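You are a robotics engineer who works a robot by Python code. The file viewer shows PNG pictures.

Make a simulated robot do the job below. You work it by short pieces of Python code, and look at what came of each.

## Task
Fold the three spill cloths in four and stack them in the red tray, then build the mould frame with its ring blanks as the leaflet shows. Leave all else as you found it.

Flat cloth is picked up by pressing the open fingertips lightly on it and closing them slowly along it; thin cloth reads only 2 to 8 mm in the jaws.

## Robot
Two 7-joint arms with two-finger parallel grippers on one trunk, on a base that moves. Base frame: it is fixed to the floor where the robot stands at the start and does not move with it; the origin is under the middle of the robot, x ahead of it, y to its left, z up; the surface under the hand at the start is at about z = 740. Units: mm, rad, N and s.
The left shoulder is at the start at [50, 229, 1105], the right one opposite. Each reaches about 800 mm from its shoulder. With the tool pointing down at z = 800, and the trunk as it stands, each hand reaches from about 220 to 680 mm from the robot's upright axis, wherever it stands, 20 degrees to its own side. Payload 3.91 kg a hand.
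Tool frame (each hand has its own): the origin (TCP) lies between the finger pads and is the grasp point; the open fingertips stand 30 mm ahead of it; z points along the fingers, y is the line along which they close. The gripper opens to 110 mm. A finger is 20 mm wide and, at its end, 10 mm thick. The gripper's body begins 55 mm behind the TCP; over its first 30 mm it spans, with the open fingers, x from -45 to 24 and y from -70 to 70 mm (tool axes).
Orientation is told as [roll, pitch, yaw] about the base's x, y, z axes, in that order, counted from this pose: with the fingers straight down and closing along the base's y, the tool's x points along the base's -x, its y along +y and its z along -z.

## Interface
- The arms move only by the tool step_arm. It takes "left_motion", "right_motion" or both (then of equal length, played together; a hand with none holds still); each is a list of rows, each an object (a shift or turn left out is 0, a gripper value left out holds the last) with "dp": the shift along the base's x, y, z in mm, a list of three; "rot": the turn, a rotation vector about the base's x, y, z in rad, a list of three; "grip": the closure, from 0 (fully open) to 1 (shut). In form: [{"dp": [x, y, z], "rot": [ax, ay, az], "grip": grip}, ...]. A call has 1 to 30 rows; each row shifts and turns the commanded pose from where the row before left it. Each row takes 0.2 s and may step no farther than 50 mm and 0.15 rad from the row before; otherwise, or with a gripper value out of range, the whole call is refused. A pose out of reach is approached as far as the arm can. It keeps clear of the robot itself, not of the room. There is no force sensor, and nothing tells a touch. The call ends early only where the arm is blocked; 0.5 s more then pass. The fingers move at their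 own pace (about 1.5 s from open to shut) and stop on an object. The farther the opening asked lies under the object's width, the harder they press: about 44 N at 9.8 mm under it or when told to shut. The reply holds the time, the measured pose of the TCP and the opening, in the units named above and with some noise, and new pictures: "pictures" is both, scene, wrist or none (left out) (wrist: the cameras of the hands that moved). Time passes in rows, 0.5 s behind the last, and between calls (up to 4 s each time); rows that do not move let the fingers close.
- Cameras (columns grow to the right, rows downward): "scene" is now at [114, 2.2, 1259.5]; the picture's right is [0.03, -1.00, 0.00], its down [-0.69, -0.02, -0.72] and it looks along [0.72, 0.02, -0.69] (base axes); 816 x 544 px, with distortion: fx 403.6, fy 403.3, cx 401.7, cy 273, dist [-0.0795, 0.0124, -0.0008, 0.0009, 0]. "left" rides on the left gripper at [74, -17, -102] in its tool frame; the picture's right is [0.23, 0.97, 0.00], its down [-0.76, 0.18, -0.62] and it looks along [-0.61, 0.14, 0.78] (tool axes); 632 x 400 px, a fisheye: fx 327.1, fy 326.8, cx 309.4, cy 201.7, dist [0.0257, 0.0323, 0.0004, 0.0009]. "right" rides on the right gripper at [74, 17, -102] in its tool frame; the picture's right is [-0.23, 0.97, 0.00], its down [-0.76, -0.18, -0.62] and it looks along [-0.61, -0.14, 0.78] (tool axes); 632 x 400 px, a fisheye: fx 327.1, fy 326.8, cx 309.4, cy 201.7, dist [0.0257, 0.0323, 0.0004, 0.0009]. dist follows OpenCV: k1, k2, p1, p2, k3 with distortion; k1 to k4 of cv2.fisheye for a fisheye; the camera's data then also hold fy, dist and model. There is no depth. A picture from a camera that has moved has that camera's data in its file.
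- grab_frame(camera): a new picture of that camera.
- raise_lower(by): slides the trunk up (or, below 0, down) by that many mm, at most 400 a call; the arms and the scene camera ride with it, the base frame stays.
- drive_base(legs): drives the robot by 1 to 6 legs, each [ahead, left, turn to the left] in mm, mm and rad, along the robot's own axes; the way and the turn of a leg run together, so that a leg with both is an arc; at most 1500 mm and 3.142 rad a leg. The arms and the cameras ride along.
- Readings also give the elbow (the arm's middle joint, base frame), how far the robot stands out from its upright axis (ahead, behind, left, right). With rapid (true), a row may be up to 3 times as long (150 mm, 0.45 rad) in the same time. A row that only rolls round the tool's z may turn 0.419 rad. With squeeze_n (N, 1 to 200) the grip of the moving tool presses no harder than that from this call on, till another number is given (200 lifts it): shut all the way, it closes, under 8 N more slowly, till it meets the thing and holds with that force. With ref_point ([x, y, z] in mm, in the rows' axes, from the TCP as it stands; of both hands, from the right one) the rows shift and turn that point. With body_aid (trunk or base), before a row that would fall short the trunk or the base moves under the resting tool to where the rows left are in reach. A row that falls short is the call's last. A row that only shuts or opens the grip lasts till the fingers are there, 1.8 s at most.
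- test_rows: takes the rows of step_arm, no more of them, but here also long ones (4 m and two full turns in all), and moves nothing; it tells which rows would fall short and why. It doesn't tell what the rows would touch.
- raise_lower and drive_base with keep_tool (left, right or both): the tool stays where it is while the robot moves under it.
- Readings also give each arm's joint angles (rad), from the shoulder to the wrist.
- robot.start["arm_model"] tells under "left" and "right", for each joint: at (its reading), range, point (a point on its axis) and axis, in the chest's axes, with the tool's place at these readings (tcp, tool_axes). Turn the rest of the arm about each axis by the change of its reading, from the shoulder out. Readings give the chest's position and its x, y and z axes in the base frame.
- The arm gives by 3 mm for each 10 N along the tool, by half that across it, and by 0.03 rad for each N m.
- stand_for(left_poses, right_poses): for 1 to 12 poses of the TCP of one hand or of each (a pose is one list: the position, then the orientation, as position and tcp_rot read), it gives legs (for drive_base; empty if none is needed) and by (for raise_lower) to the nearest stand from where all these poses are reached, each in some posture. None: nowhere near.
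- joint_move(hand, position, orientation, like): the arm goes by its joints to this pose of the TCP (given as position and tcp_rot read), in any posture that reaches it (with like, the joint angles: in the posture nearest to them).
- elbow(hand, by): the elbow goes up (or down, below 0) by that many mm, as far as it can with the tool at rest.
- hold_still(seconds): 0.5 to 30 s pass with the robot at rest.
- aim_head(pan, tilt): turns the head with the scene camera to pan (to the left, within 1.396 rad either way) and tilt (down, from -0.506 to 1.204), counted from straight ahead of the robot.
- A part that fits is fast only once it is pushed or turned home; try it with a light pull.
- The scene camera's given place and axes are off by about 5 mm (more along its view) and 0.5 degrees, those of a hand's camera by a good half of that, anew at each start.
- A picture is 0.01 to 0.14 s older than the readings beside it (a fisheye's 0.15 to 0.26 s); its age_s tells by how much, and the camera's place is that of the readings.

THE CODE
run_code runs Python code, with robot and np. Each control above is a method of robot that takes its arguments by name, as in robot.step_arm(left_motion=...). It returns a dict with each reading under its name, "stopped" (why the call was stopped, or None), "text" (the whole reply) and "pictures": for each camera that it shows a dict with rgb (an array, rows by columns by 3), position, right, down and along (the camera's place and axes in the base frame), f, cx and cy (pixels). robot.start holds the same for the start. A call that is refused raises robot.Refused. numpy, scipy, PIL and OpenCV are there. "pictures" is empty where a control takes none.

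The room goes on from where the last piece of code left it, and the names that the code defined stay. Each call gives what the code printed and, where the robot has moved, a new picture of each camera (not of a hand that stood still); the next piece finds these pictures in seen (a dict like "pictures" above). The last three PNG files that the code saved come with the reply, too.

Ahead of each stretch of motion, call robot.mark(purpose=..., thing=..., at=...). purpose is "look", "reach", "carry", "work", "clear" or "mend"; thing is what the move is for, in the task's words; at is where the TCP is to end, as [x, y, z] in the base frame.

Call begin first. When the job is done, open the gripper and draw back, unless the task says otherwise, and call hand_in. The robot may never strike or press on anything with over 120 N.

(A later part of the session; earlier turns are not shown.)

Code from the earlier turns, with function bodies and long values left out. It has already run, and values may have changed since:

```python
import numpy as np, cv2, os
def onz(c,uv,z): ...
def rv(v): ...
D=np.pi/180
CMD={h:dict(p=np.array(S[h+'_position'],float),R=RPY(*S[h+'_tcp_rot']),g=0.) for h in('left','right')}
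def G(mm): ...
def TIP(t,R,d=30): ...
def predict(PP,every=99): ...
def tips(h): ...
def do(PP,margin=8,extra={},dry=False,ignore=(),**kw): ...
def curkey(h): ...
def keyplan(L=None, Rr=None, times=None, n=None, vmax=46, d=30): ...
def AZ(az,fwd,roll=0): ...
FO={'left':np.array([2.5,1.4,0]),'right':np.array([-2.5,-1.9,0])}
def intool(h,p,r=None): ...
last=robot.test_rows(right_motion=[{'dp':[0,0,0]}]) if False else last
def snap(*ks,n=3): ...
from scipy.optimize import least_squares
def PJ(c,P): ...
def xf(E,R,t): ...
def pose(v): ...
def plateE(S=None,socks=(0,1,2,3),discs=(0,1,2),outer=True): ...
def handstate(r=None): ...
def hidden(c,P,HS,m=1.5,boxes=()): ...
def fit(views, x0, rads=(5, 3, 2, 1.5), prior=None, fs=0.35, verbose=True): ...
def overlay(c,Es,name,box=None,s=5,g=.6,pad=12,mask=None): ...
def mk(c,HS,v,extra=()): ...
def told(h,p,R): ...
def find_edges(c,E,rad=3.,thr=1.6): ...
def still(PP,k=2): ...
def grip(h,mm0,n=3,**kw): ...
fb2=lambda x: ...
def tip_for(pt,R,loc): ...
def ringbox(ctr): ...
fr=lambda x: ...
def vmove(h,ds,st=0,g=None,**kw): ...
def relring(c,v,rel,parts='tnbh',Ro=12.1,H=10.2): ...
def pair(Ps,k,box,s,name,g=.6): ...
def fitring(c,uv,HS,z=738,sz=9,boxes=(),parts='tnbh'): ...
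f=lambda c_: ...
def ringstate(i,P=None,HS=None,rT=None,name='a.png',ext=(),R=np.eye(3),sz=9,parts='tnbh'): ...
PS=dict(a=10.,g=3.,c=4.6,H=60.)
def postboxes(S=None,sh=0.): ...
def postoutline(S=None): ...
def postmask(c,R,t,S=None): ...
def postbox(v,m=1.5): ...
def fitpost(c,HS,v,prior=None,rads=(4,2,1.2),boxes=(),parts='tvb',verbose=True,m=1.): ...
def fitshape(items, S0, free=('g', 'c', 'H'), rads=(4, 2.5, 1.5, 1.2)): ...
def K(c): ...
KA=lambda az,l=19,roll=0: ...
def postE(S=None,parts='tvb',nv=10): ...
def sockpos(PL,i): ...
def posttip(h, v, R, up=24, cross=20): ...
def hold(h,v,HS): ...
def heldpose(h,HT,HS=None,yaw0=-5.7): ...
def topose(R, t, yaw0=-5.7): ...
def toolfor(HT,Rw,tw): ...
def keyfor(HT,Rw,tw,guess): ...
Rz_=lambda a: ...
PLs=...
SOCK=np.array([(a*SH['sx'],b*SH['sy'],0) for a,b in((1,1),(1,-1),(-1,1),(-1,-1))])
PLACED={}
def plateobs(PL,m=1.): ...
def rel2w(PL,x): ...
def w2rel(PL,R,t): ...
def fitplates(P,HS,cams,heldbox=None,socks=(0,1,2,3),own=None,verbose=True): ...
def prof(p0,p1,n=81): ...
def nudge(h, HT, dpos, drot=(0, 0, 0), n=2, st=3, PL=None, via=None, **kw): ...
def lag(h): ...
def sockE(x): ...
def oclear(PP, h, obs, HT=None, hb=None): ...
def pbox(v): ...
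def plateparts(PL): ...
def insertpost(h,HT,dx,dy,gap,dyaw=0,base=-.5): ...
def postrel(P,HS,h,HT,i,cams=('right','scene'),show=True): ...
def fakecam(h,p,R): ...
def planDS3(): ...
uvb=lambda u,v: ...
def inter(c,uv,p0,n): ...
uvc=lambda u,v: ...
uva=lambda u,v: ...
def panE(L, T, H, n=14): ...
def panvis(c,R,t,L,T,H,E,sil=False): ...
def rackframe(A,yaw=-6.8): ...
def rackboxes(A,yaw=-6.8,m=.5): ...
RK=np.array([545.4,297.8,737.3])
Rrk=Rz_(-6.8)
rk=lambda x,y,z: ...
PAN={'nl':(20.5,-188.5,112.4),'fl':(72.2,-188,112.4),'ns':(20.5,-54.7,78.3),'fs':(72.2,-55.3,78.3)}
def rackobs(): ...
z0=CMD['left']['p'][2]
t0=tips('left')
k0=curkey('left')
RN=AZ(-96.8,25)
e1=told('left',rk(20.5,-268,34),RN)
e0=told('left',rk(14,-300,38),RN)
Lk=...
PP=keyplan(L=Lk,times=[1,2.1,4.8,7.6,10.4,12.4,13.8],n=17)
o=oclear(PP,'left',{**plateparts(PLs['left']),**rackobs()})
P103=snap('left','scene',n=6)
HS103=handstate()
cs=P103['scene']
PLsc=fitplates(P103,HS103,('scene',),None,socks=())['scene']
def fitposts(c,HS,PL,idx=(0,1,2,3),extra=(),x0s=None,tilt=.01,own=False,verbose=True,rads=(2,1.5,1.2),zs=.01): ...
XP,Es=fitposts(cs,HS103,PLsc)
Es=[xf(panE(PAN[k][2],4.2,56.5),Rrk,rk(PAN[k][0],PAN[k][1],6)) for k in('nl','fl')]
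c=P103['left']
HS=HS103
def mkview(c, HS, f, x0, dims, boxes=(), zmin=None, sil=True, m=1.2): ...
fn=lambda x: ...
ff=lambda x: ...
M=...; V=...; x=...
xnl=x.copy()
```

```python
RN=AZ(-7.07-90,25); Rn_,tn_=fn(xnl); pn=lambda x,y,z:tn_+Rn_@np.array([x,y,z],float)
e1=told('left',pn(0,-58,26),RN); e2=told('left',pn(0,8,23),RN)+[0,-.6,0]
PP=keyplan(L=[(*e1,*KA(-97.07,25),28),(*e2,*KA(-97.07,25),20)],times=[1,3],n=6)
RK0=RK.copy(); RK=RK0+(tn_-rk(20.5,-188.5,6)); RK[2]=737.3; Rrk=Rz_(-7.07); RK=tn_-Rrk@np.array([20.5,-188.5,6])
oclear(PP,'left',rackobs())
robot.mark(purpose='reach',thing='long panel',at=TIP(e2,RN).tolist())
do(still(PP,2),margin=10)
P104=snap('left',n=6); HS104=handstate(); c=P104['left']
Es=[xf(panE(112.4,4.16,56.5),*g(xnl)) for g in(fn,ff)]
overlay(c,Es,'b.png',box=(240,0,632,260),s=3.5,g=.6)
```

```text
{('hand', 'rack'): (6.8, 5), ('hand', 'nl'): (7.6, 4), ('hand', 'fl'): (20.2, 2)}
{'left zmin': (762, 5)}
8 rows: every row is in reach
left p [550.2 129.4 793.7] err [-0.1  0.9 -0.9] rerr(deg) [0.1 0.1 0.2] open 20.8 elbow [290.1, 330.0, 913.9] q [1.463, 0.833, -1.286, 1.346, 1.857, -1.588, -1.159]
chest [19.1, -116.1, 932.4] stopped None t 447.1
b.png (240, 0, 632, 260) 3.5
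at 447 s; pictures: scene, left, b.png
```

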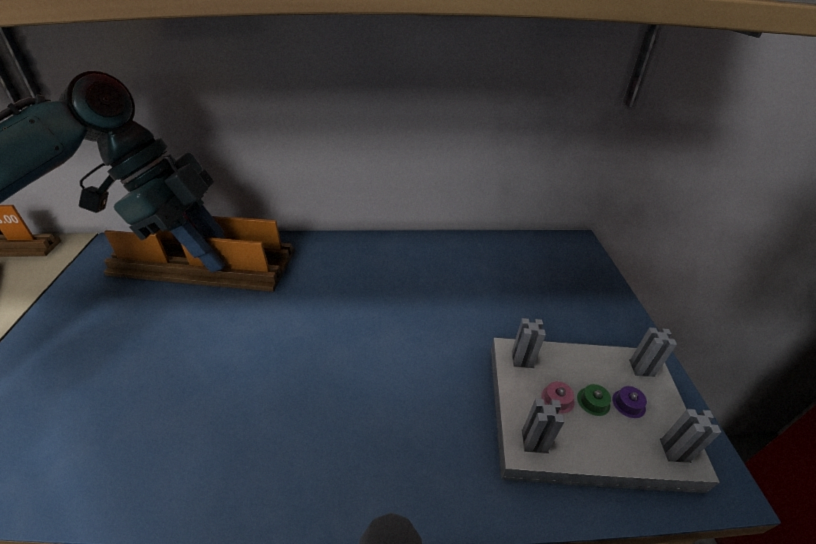

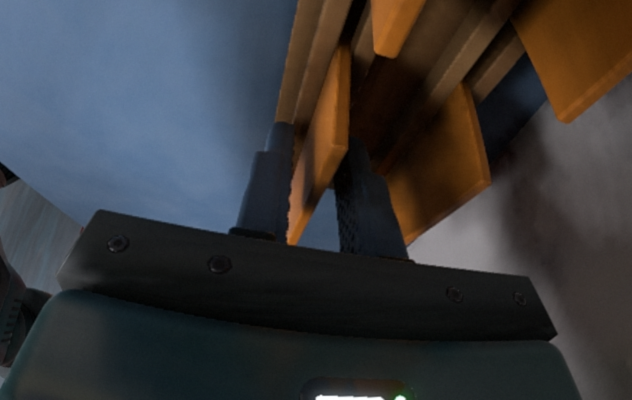

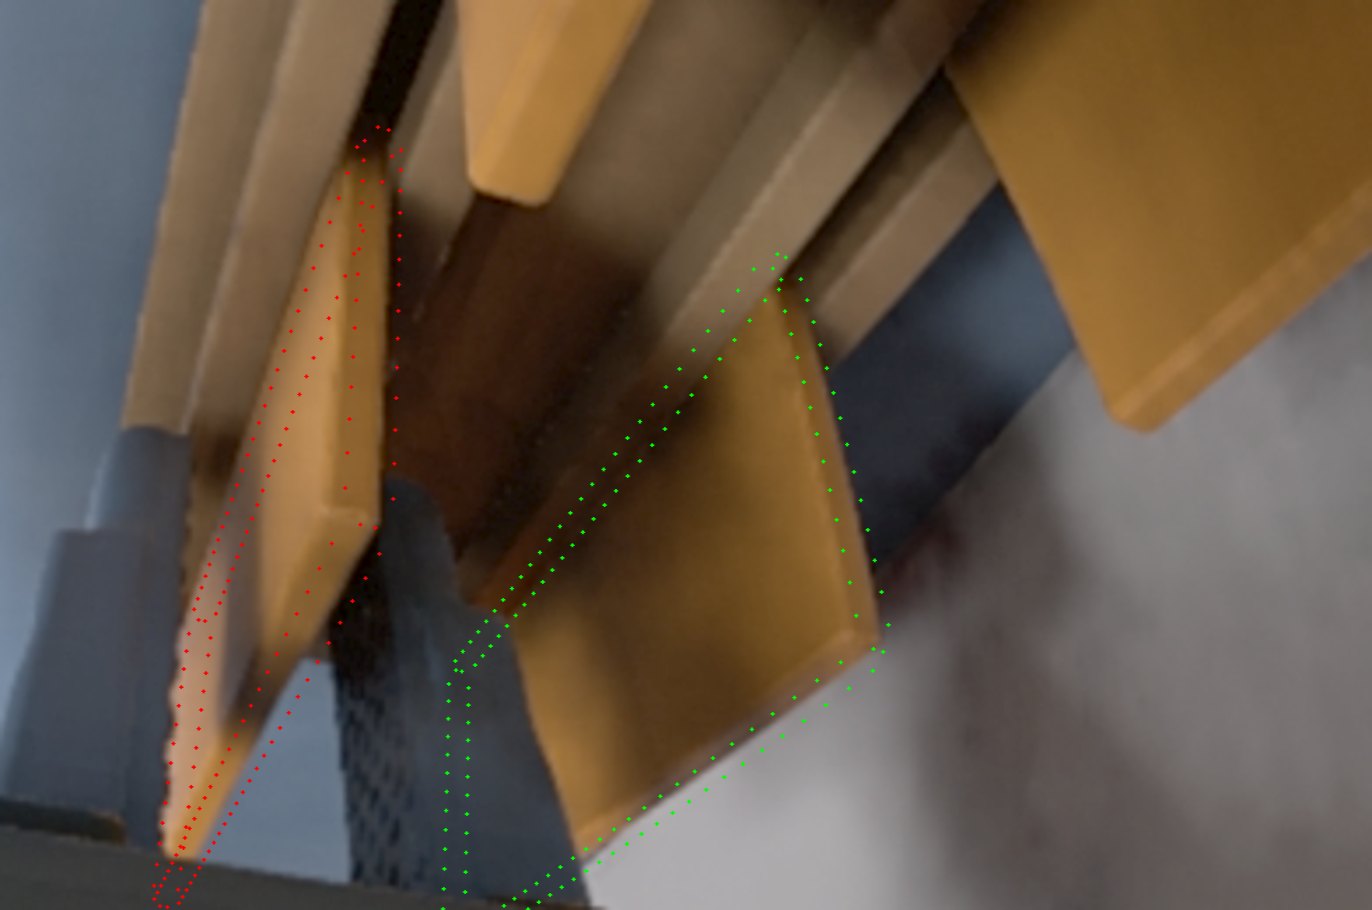

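```python
c=P104['left']; HS=HS104
# x: centre of the near long panel's TOP face (3), yaw, T, dy far long, dy near short, dy far short
def top2(x,dx,dy,H=56.5): R=Rz_(x[3]); return R,np.array(x[:3])+R@[dx,dy,-H]
fs_=[lambda x:top2(x,0,0),lambda x:top2(x,51.7,x[5]),lambda x:top2(x,0,x[6]),lambda x:top2(x,51.7,x[7])]; Ls=[112.4,112.4,78.3,78.3]
x=np.r_[xnl[:2]+[-.8,0],xnl[2]+56,-7.07,4.16,.3,133.8,133.2]
for rads in ((6,3),(2,1.5,1.2)):
    V=[mkview(c,HS,g,x,lambda x,L=L:(L,x[4],56.5),zmin=16) for g,L in zip(fs_,Ls)]
    x,M=fit(V,x,rads=rads,prior=[9,9,2,2,1,3,3,3])
overlay(c,[v[1](x)[m_[2]] for v,m_ in zip(V,M)],'b.png',box=(240,0,632,260),s=3.5,g=.6)
xtop=x.copy(); print(intool('left',x[:3]),intool('left',x[:3]-[0,0,34]))
R_=Rz_(x[3]); pb=inter(c,(240+368/3.5,158/3.5),x[:3]+R_@[0,56.2,0],R_[:,1]); print('bottom of the near end',R_.T@(pb-x[:3]))
```

```text
n [27, 24, 6, 9] sig 0.25 px x [549.33, 110.72, 799.15, -7.0, 2.75, 0.37, 133.07, 132.0] +- [0.08, 0.19, 0.07, 0.04, 0.13, 0.17, 0.26, 0.24]
n [27, 24, 4, 3] sig 0.23 px x [549.43, 110.51, 798.99, -6.96, 2.7, 0.48, 133.31, 132.13] +- [0.47, 0.22, 0.07, 0.04, 0.95, 0.17, 1.81, 0.54]
b.png (240, 0, 632, 260) 3.5
[-21.8  -0.5   3.1] [-7.5 -0.4 34. ]
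bottom of the near end [ -0.7  56.2 -49. ]
at 447 s; pictures: b.png
```

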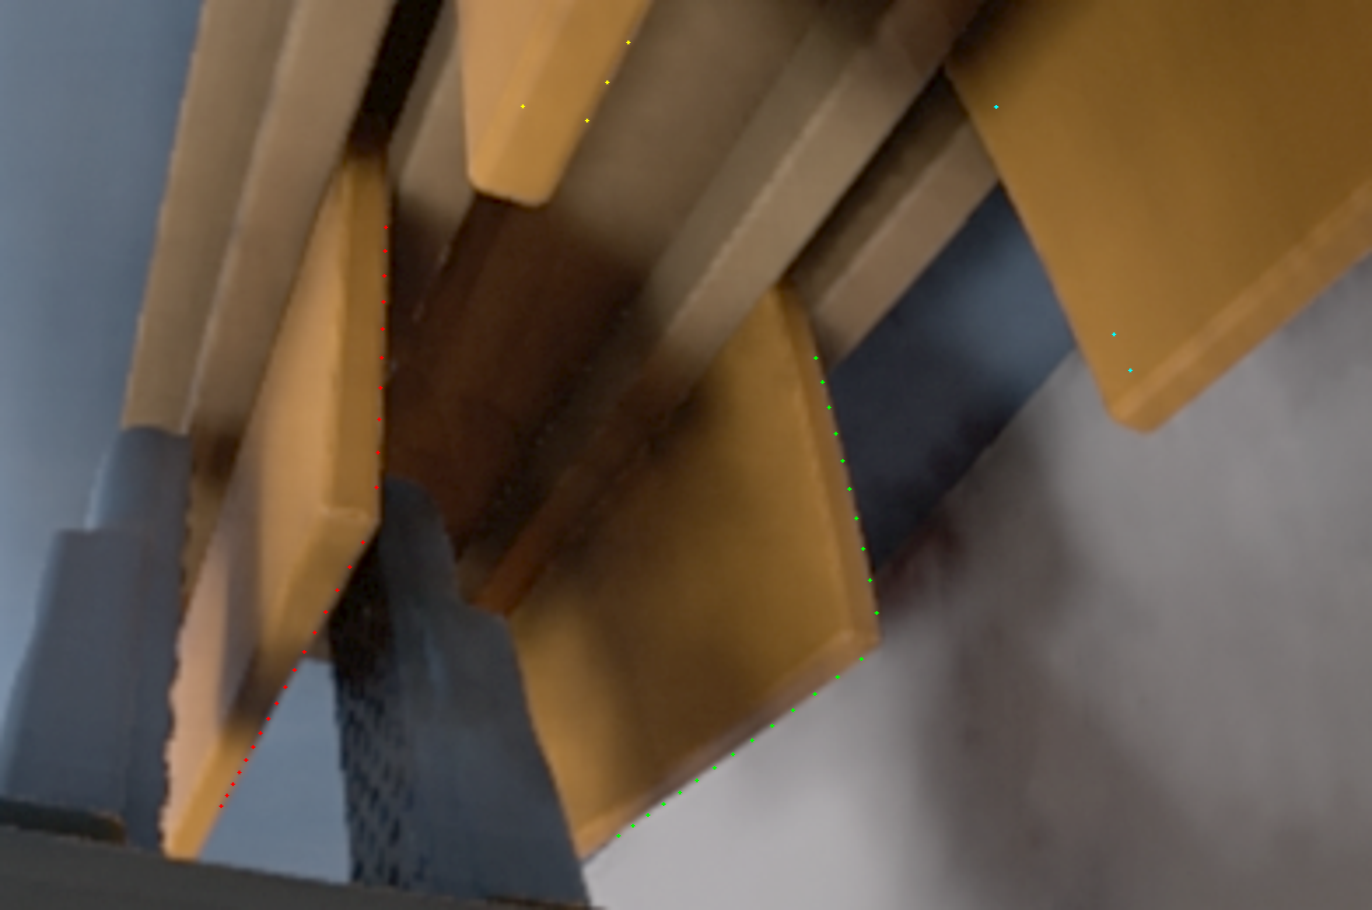

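```python
r=grip('left',18)
P105=snap('left',n=5); HS105=handstate(); c=P105['left']
Rt,tt=HS105['left'][1],HS105['left'][0]
# the pads set the panel's plane; its place along the slot and its height stay as measured
ctr=xtop[:3]-[0,0,55.]; loc=Rt.T@(ctr-tt); loc[1]=1.6
up_=Rt.T@np.array([0,0,1.]); up_[1]=0; up_/=np.linalg.norm(up_); exT=np.array([0,1.,0])*np.sign((Rt.T@Rz_(-7)[:,0])[1])
HTn=(np.c_[exT,np.cross(up_,exT),up_],loc); print(HTn, last['left_opening'])
assert 1<last['left_opening']<6
PNB=lambda L,H=55:((-2.1,-L/2,0),(2.1,L/2,H))
PLl=PLs['left'].copy(); Rpl,tpl=pose(PLl); Rup=Rz_(PLl[3])@rv([.5*D,-.2*D,0])
tg=tpl+Rpl@np.array([-45.05,0,50.3+5]); R0n,t0n=heldpose('left',HTn)
ks=[keyfor(HTn,R0n,t0n+[0,0,12],-97),keyfor(HTn,R0n,t0n+[-5,0,24],-97),keyfor(HTn,Rz_(-6.7),(470,85,776),-97),keyfor(HTn,Rz_(-6.2),(370,10,800),-97),keyfor(HTn,Rup,(322,-120,823),-97),keyfor(HTn,Rup,tg+[4,45,7],-97),keyfor(HTn,Rup,tg,-97)]
PP=keyplan(L=ks,times=[1,1.9,4.2,7.2,10.4,13.4,15.2],n=19)
PAN.pop('nl'); o=oclear(PP,'left',{**plateparts(PLl),**rackobs()},HTn,PNB(112.4)); predict(PP)
o=oclear({'left':PP['left'][3:]},'left',rackobs(),HTn,PNB(112.4))
robot.mark(purpose='carry',thing='long panel',at=PP['left'][-1][0].tolist())
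do(still(PP,3),margin=10,dry=True)
```

```text
left p [550.2 129.3 793.8] err [-0.1  0.8 -0.8] rerr(deg) [0.2 0.1 0.2] open 4.0 elbow [290.1, 330.0, 913.9] q [1.464, 0.833, -1.286, 1.346, 1.857, -1.588, -1.159]
chest [19.1, -116.1, 932.4] stopped None t 448.3
(array([[ 0. ,  0.9, -0.4],
       [ 1. ,  0. ,  0. ],
       [ 0. , -0.4, -0.9]]), array([ 3.9,  1.6, 53.1])) 4.0
{('hand', 'rack'): (8.7, 0), ('part', 'post2'): (4.4, 18), ('part', 'post3'): (5.2, 18), ('part', 'rack'): (0.0, 0)}
left 18 [ 304.2 -279.8  866.9] e0 elb [372.4  89.  995.2] wr [ 311.1 -201.8 1040. ] shelf 18 [1.76, -0.01, -1.38, 1.8, 1.72, -1.29, 0.18]
left forearm-shelf room 10
{('part', 'rack'): (15.5, 0)}
{'left shelf': (4, 7), 'left zmin': (764, 0), 'left forearm': (10, 7)}
22 rows: every row is in reach
NOT OK ['left shelf'] True
at 448 s; pictures: scene, left
```

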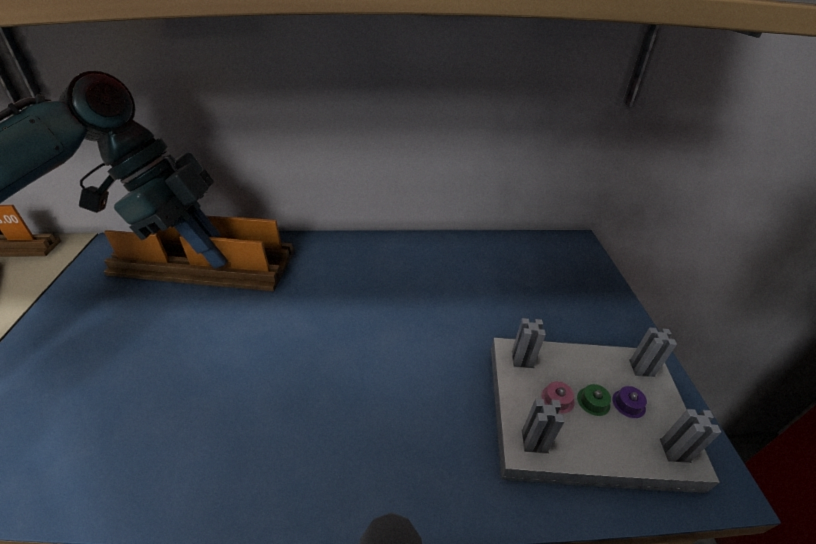

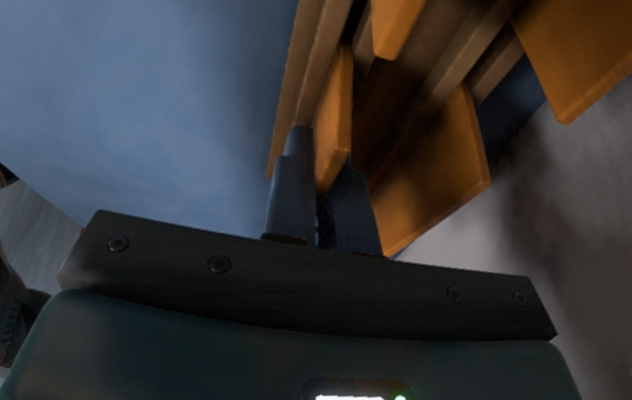

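```python
ks=[keyfor(HTn,R0n,t0n+[0,0,12],-97),keyfor(HTn,R0n,t0n+[-5,0,23],-97),keyfor(HTn,Rz_(-6.7),(460,90,770),-97),keyfor(HTn,Rz_(-6.2),(350,20,780),-97),keyfor(HTn,Rup,(318,-110,821),-97),keyfor(HTn,Rup,tg+[4,45,7],-97),keyfor(HTn,Rup,tg,-97)]
PP=keyplan(L=ks,times=[1,1.9,4.3,7.5,10.9,14.1,15.9],n=20)
o=oclear(PP,'left',plateparts(PLl),HTn,PNB(112.4)); o=oclear({'left':PP['left'][3:]},'left',rackobs(),HTn,PNB(112.4))
do(still(PP,3),margin=12)
P106=snap('left','scene',n=8); HS106=handstate()
```

```text
{('part', 'post2'): (4.4, 19), ('part', 'post3'): (5.2, 19)}
{('part', 'rack'): (12.7, 0)}
{'left shelf': (22, 7), 'left zmin': (764, 0), 'left forearm': (19, 17)}
23 rows: every row is in reach
left p [ 303.6 -279.2  866.3] err [-0.6  0.6 -0.6] rerr(deg) [-0.1  0.3  0. ] open 4.0 elbow [371.9, 90.1, 997.1] q [1.763, -0.012, -1.389, 1.799, 1.724, -1.279, 0.185]
chest [19.1, -116.1, 934.3] stopped None t 453.0
at 453 s; pictures: scene, left
```

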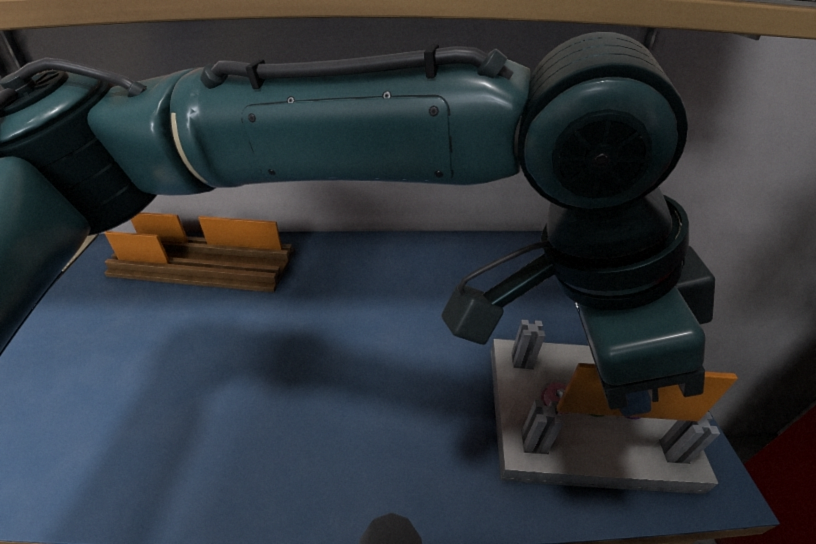

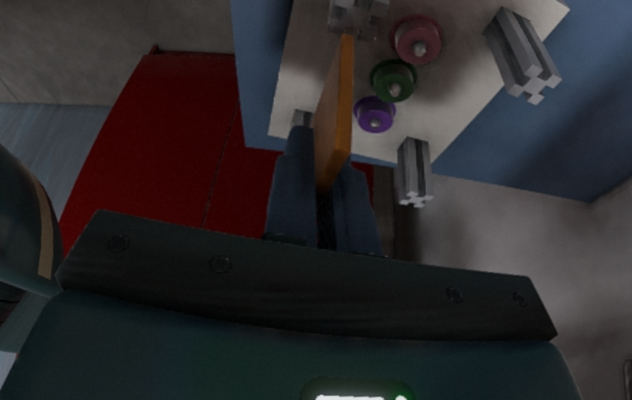

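```python
def panbox(PL,x,L,H,m=2.5): return [(*rel2w(PL,x),np.array([-2-m,-L/2-m,-m]),np.array([2+m,L/2+m,H+m]))]
def jointplate(P,HS,k,PL,extra,idx=(0,1,2,3),rads=(3,2,1.5,1.2),verbose=True):
    # plate outline, discs and the standing posts (at XP) together
    c=P[k]; PL=np.array(PL,float)
    for rad in rads:
        V=[(c,lambda x:xf(plateE(socks=()),*pose(x)),mk(c,HS,PL,plateobs(PL)+list(extra(PL))))]
        for i in idx:
            Rw,tw=rel2w(PL,XP[i]); E0=postE(nv=14); E1=E0[~postmask(c,Rw,tw)(xf(E0,Rw,tw)[:,:3])]; E1=E1[E1[:,2]>18]
            ob=[b for b in plateobs(PL) if not (b[3][2]>45 and np.allclose((b[2][:2]+b[3][:2])/2,SOCK[i][:2]))]+list(extra(PL))
            V.append((c,(lambda x,i=i,E1=E1:xf(E1,*rel2w(x,XP[i]))),(lambda Q,ob=ob:hidden(c,Q,HS,m=1.2,boxes=ob))))
        PL,M=fit(V,PL,rads=(rad,),prior=(9,9,9,3,.6,.6),verbose=verbose and rad==rads[-1])
    return PL,[v[1](PL)[m_[2]] for v,m_ in zip(V,M) if m_[2].any()]
XP={i:np.r_[SOCK[i]+[0,0,-15.9],0,0,0] for i in range(4)}
P_,HS_=P106,HS106
x0=w2rel(PLs['left'],*heldpose('left',HTn,HS_)); print('model',np.round(x0,2).tolist())
ex_=lambda PL:panbox(PL,x0,112.4,55,4)
PLa,Ea=jointplate(P_,HS_,'left',PLs['left'],ex_,rads=(5,3,2,1.5,1.2)); PLb,Eb=jointplate(P_,HS_,'scene',PLs['scene'],ex_)
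x0=w2rel(PLa,*heldpose('left',HTn,HS_)); print('model',np.round(x0,2).tolist())
overlay(P_['left'],[np.concatenate(Ea),xf(panE(112.4,4.1,55),*rel2w(PLa,x0))],'a.png',box=(255,0,580,220),s=4.3,g=.55)
overlay(P_['scene'],[np.concatenate(Eb),xf(panE(112.4,4.1,55),*rel2w(PLb,x0))],'b.png',box=(490,305,750,490),s=5.3,g=.55)
```

```text
model [-46.02, 0.46, 54.71, 0.02, -0.5, 0.57]
n [71, 122, 118, 35, 10] sig 0.33 px x [350.01, -300.99, 761.11, -5.75, 0.55, -0.24] +- [0.05, 0.05, 0.06, 0.03, 0.03, 0.06]
n [56, 0, 0, 98, 76] sig 0.20 px x [344.51, -297.67, 757.51, -5.66, 0.72, 0.02] +- [0.07, 0.1, 0.17, 0.03, 0.05, 0.08]
model [-46.5, -0.83, 55.46, 0.36, -0.15, 0.35]
a.png (255, 0, 580, 220) 4.3
b.png (490, 305, 750, 490) 5.3
at 453 s; pictures: a.png, b.png
```

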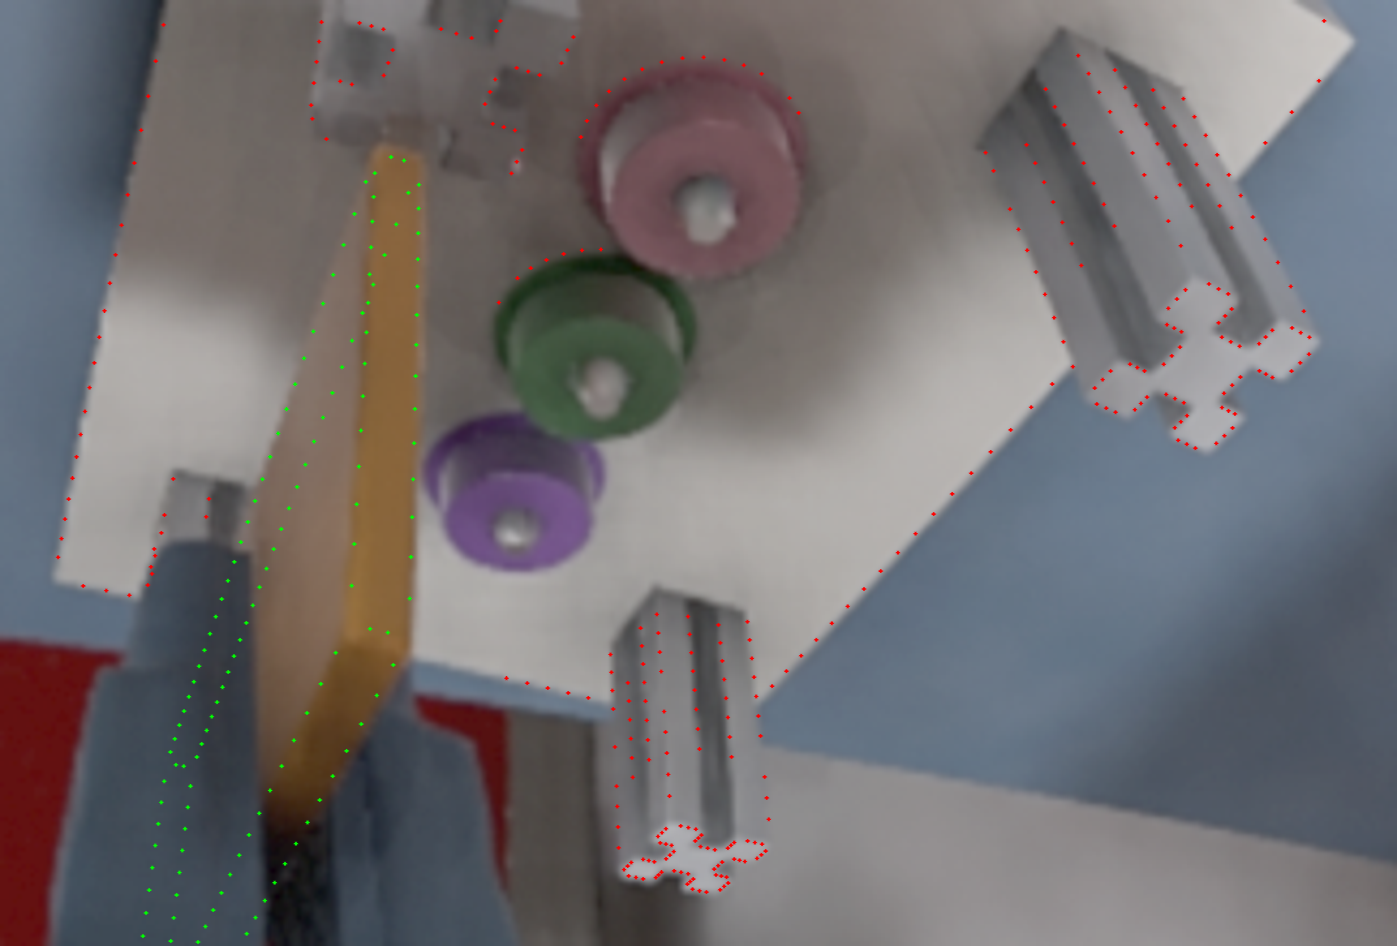

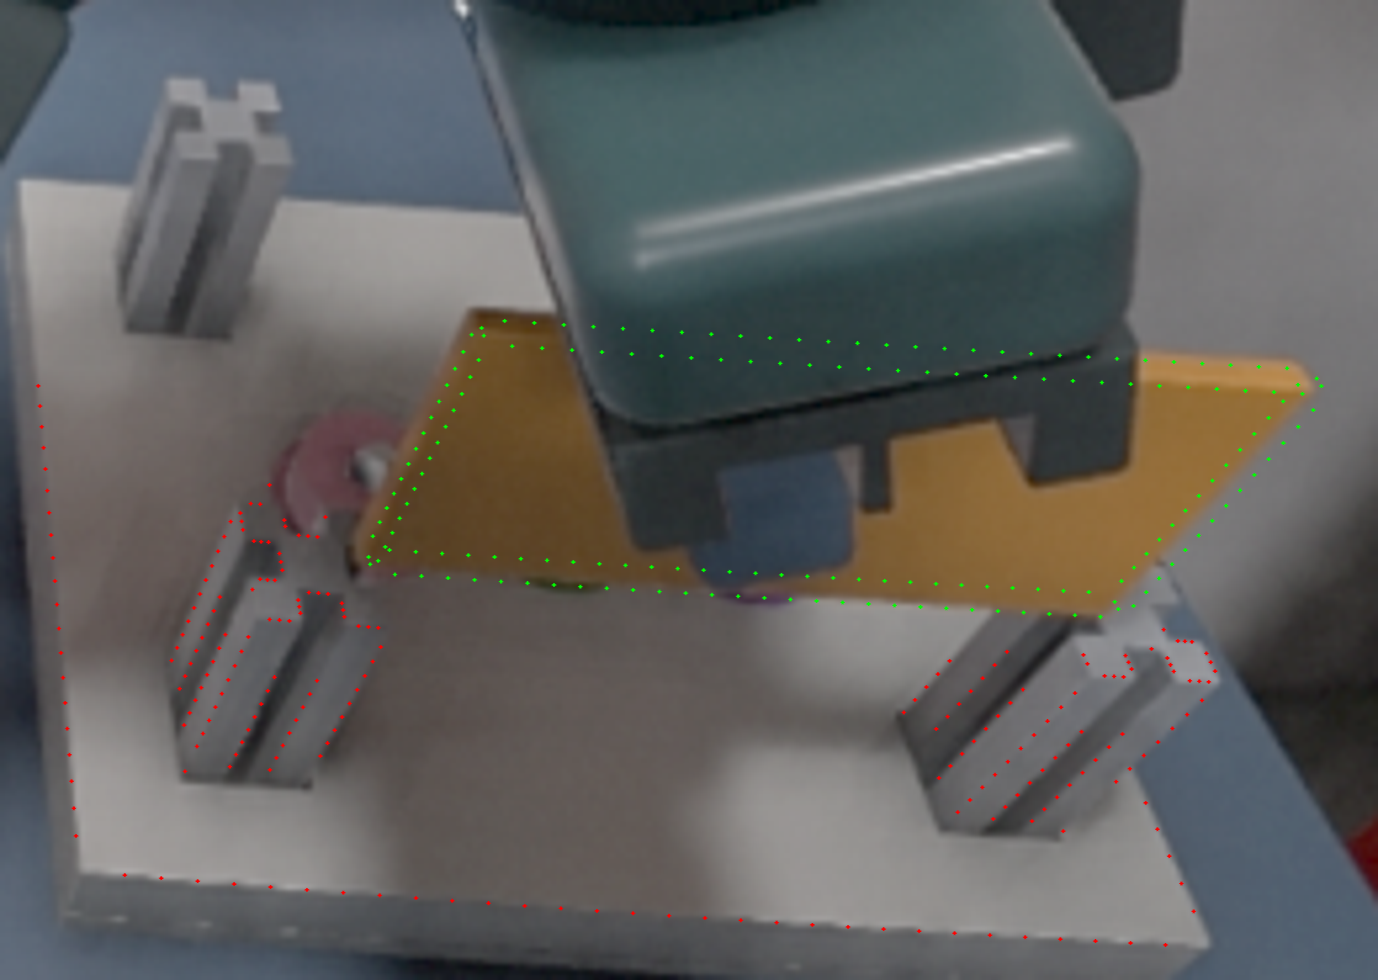

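```python
POFF=np.zeros((4,2))
def handmask(c,k,HS,h,shift):
    if k==h: return lambda Q,boxes=(),m=1.:hidden(c,Q,HS,m=m,boxes=boxes)
    p,R,op=HS[h]; sy=-17
    def f(Q,boxes=(),m=1.):
        t=p+shift+R@FO[h]
        ex=[(R,t,np.array([54,sy-26,-140]),np.array([110,sy+26,-86])),(R,t,np.array([30,sy-12,-165]),np.array([80,sy+12,-110])),(R,t,np.array([-46,-46,-240]),np.array([46,46,-110])),(R,t,np.array([-26,-60,-70]),np.array([26,60,-44]))]
        return hidden({**c,'name':h},Q,{h:(p+shift,R,op)},m=m+1.5,boxes=list(boxes)+ex)
    return f
def panelfit(P,HS,HT,L,H,ends,h='left',cams=('left','scene'),sL=2.,sH=2.,rads=(3,2,1.5,1.2),show=True,T=4.1):
    nc=len(cams); x0=w2rel(PLs[h],*heldpose(h,HT,HS))
    x=np.r_[np.concatenate([PLs[k] for k in cams]),x0,L,H,POFF.ravel(),0]; i0=6*nc
    prior=np.r_[[9,9,9,3,.6,.6]*nc,[5,5,5,.6,.6,.6],sL,sH,[.25]*8,.3]
    pp=lambda x,i:np.r_[SOCK[i]+[*x[i0+8+2*i:i0+10+2*i],-15.9+x[-1]],0,0,0]
    xs=x.copy()
    for rad in rads:
        V=[]; tags=[]
        for j,k in enumerate(cams):
            c=P[k]; PL=x[6*j:6*j+6].copy(); hm=handmask(c,k,HS,h,pose(PL)[1]-pose(x[6*cams.index(h):][:6])[1]); pb=panbox(PL,x[i0:i0+6],x[i0+6],x[i0+7],1.5); ob=plateobs(PL)
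            g=lambda x,j=j:x[6*j:6*j+6]
            V.append((c,(lambda x,g=g:xf(plateE(socks=()),*pose(g(x)))),(lambda Q,hm=hm,b=ob+pb:hm(Q,b)))); tags.append((k,'plate'))
            for i in range(4):
                Rw,tw=rel2w(PL,pp(x,i)); E0=postE(nv=14); E1=E0[~postmask(c,Rw,tw)(xf(E0,Rw,tw)[:,:3])]; E1=E1[E1[:,2]>18]
                o2=[b for b in ob if not (b[3][2]>45 and np.allclose((b[2][:2]+b[3][:2])/2,SOCK[i][:2]))]+pb
                V.append((c,(lambda x,i=i,E1=E1,g=g:xf(E1,*rel2w(g(x),pp(x,i)))),(lambda Q,hm=hm,b=o2:hm(Q,b)))); tags.append((k,'post'))
            E0=panE(x[i0+6],T,x[i0+7]); Rw,tw=rel2w(PL,x[i0:i0+6]); vis=panvis(c,Rw,tw,x[i0+6],T,x[i0+7],E0,sil=True)
            V.append((c,(lambda x,vis=vis,g=g:xf(panE(x[i0+6],T,x[i0+7])[vis],*rel2w(g(x),x[i0:i0+6]))),(lambda Q,hm=hm,b=plateobs(PL,.2):hm(Q,b,.6)))); tags.append((k,'panel'))
        # keep the priors centred on the start
        M=[]
        for c,f,mask in V:
            E=f(x); q,nrm,ok,b=find_edges(c,E,rad); ok&=~mask(E[:,:3]); M.append((q,nrm,ok,np.clip(b/8,.3,1)))
        def res(x): return np.concatenate([((PJ(c,f(x)[ok,:3])-q[ok])*nrm[ok]).sum(1)*w[ok] for (c,f,_),(q,nrm,ok,w) in zip(V,M) if ok.any()]+[(x-xs)/prior*.3])
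        s=least_squares(res,x,loss='cauchy',f_scale=max(.35,rad/5),max_nfev=12); x=s.x
        if rad==rads[0]:
            xs[i0:i0+6]=w2rel(x[6*cams.index(h):][:6],*heldpose(h,HT,HS))
    sig=1.48*np.median(np.abs(res(x))); sd=np.sqrt(np.diag(np.linalg.pinv(s.jac.T@s.jac)))*sig
    print('n',[int(m[2].sum()) for m in M],'sig %.2f'%sig)
    for j,k in enumerate(cams): PLs[k]=x[6*j:6*j+6].copy(); print(k,np.round(PLs[k],2).tolist())
    xm=w2rel(PLs[h],*heldpose(h,HT,HS)); xp=x[i0:i0+6]; L,H=x[i0+6:i0+8]
    print('model',np.round(xm,2).tolist()); print('fit  ',np.round(xp,2).tolist(),'L,H',np.round([L,H],2),'+-',np.round(sd[i0:i0+8],2).tolist())
    po=x[i0+8:i0+16].reshape(4,2); print('posts',np.round(po,2).tolist(),'dz %.2f'%x[-1])
    R_,t_=pose(xp); out=[]
    for i in ends:
        ctr=SOCK[i]+[*po[i],0]; oth=SOCK[[e for e in ends if e!=i][0]]; u=(SOCK[i]-oth)/np.linalg.norm(SOCK[i]-oth)
        e=t_+R_[:,1]*np.sign(R_[:,1]@u)*L/2; gb=ctr-u*PS['c']; dd=e-gb; out.append(dd)
        print('end at post',i,'offset from groove bottom centre (plate x,y)',np.round(dd[:2],2).tolist(),'gap to post top %.2f'%(e[2]-50.3))
    if show:
        for j,(k,nm) in enumerate(zip(cams,('a.png','b.png'))):
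            A=[v[1](x)[m_[2]] for v,m_,tg_ in zip(V,M,tags) if tg_[0]==k and m_[2].any() and tg_[1]!='panel']; B=[v[1](x)[m_[2]] for v,m_,tg_ in zip(V,M,tags) if tg_==(k,'panel')]
            overlay(P[k],[np.concatenate(A)]+B,nm,s=5,g=.55,pad=8)
    Rw,tw=rel2w(PLs[h],xp); p,R,_=HS[h]
    return dict(x=xp,L=L,H=H,po=po,ends=out,HT=(R.T@Rw,R.T@(tw-p)))
PLs['left']=PLa.copy(); PLs['scene']=np.array([344.2,-297.55,758.0,-5.5,.9,.2])
F=panelfit(P106,HS106,HTn,112.4,55,(2,3))
```

```text
n [78, 123, 117, 49, 16, 35, 63, 28, 0, 105, 91, 46] sig 0.21
left [350.06, -300.9, 761.65, -5.57, 0.67, -0.1]
scene [344.11, -297.26, 758.23, -5.33, 1.0, 0.28]
model [-46.68, -0.67, 54.8, 0.18, -0.27, 0.2]
fit   [-47.6, 3.04, 57.42, -0.34, -0.18, 0.28] L,H [111.   55.2] +- [0.12, 0.19, 0.23, 0.14, 0.18, 0.15, 0.32, 0.23]
posts [[-0.41, 0.17], [-0.68, 0.16], [0.03, 0.42], [-0.64, 0.76]] dz -0.14
end at post 2 offset from groove bottom centre (plate x,y) [-2.26, 0.83] gap to post top 6.94
end at post 3 offset from groove bottom centre (plate x,y) [-2.24, 4.08] gap to post top 7.30
a.png (260, 0, 570, 214) 4.52
b.png (488, 312, 744, 490) 5
at 453 s; pictures: a.png, b.png
```

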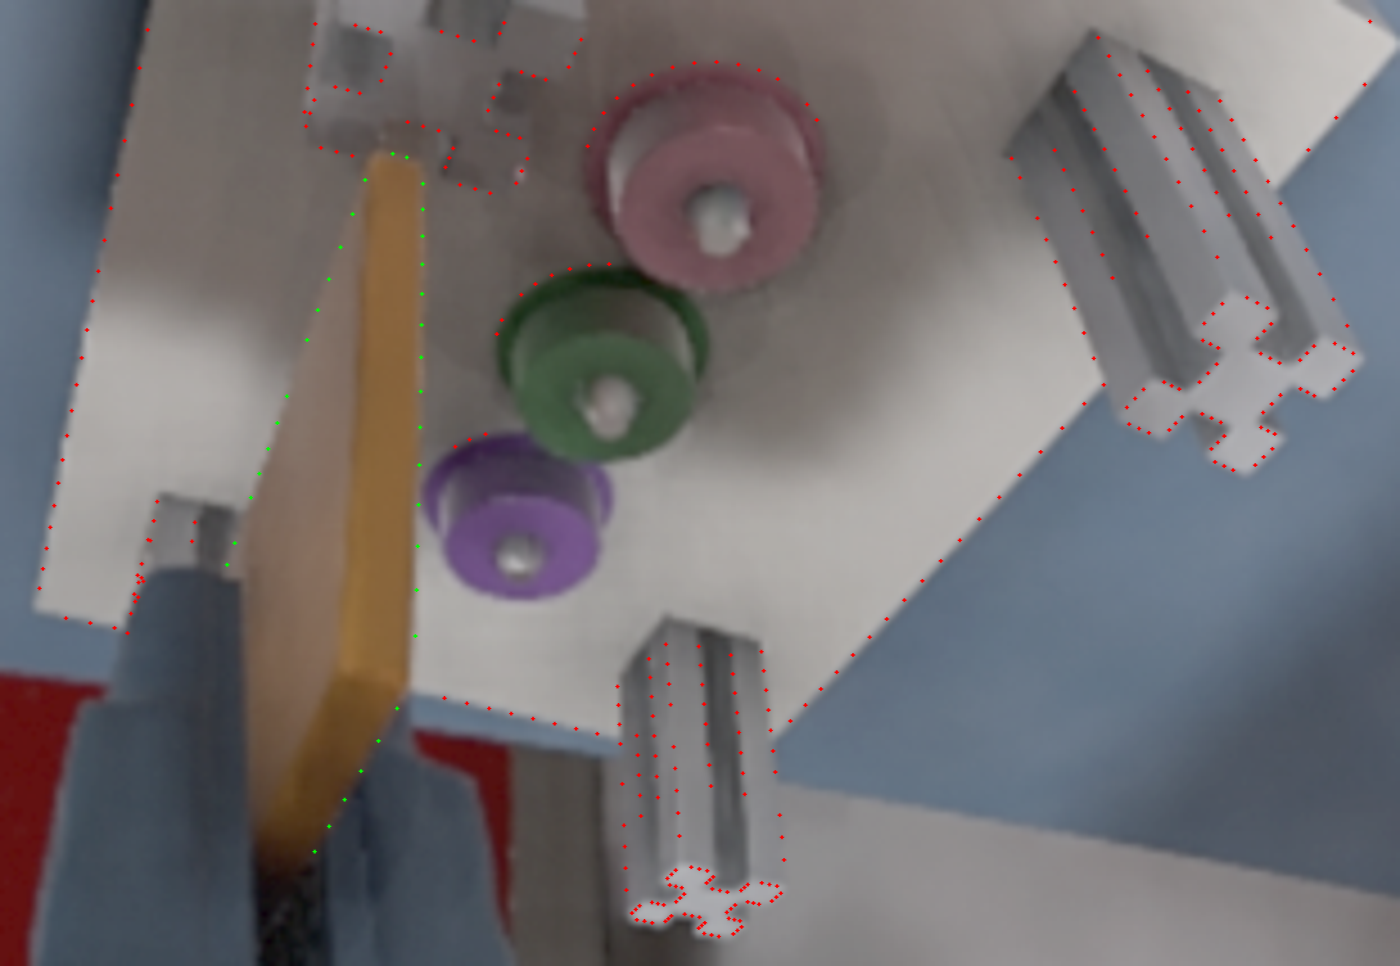

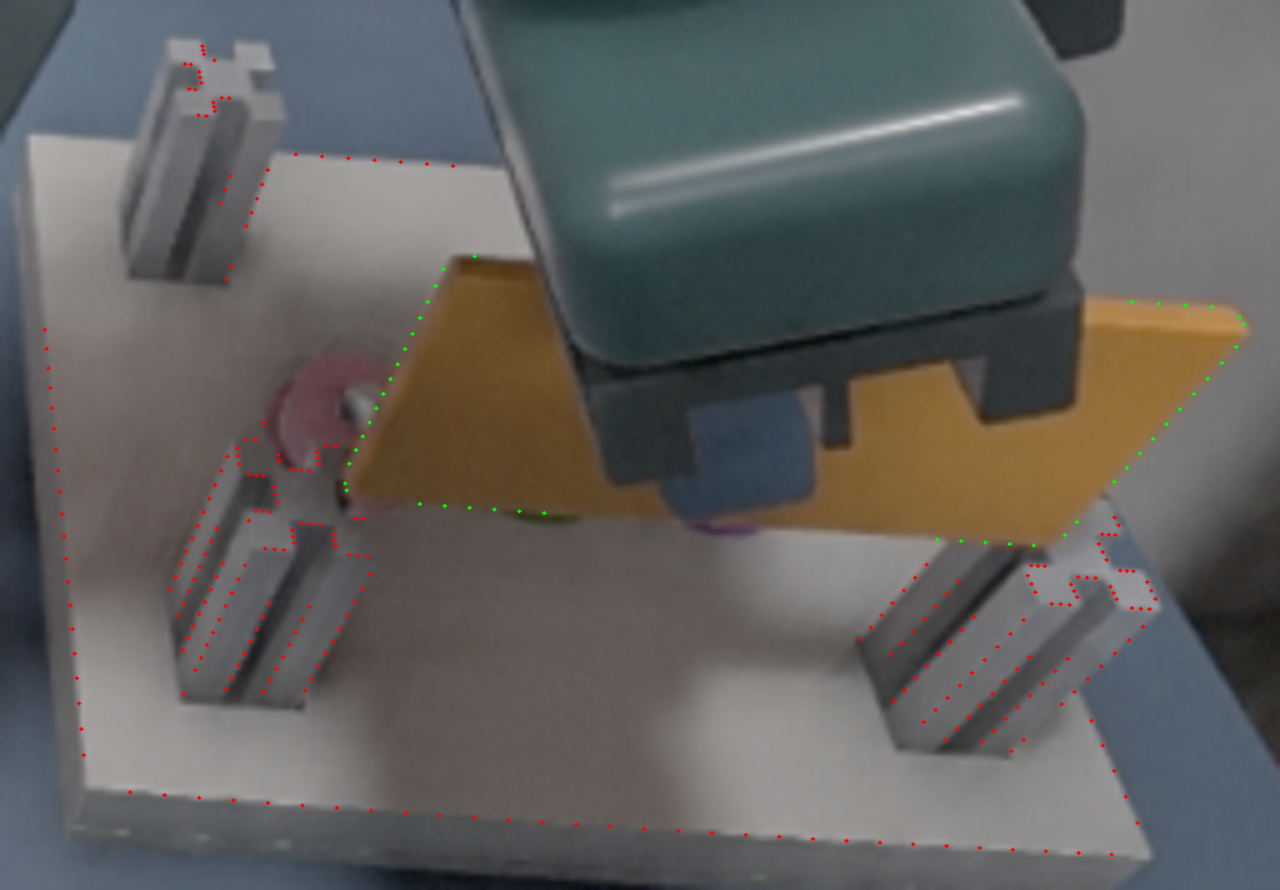

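```python
HTn=F['HT']; POFF=F['po'].copy()
r=nudge('left',HTn,(2.25,-2.45,-4.3),(.1,-.2,0),n=2,st=3)
P107=snap('left','scene',n=8); HS107=handstate()
F=panelfit(P107,HS107,HTn,111.2,55.2,(2,3),rads=(2,1.5,1.2))
```

```text
left p [ 305.7 -281.7  862.6] err [-0.4  0.8 -0. ] rerr(deg) [-0.1 -0.1  0.1] open 4.0 elbow [372.0, 88.1, 996.1] q [1.759, -0.019, -1.4, 1.794, 1.71, -1.274, 0.183]
chest [19.0, -116.1, 934.3] stopped None t 454.1
n [75, 122, 121, 46, 20, 36, 60, 20, 0, 114, 92, 44] sig 0.19
left [349.93, -301.1, 761.63, -5.56, 0.65, -0.19]
scene [344.14, -297.32, 758.19, -5.37, 0.99, 0.23]
model [-44.58, 1.01, 53.81, -0.25, -0.05, -0.2]
fit   [-44.8, 0.86, 53.47, -0.47, -0.17, -0.25] L,H [110.9  55.3] +- [0.1, 0.15, 0.2, 0.11, 0.15, 0.12, 0.25, 0.19]
posts [[-0.35, 0.25], [-0.67, 0.31], [-0.01, 0.47], [-0.57, 0.74]] dz -0.11
end at post 2 offset from groove bottom centre (plate x,y) [0.72, -1.41] gap to post top 3.01
end at post 3 offset from groove bottom centre (plate x,y) [0.36, 1.92] gap to post top 3.33
a.png (255, 0, 569, 216) 4.46
b.png (488, 315, 742, 490) 5
at 454 s; pictures: scene, left, a.png, b.png
```

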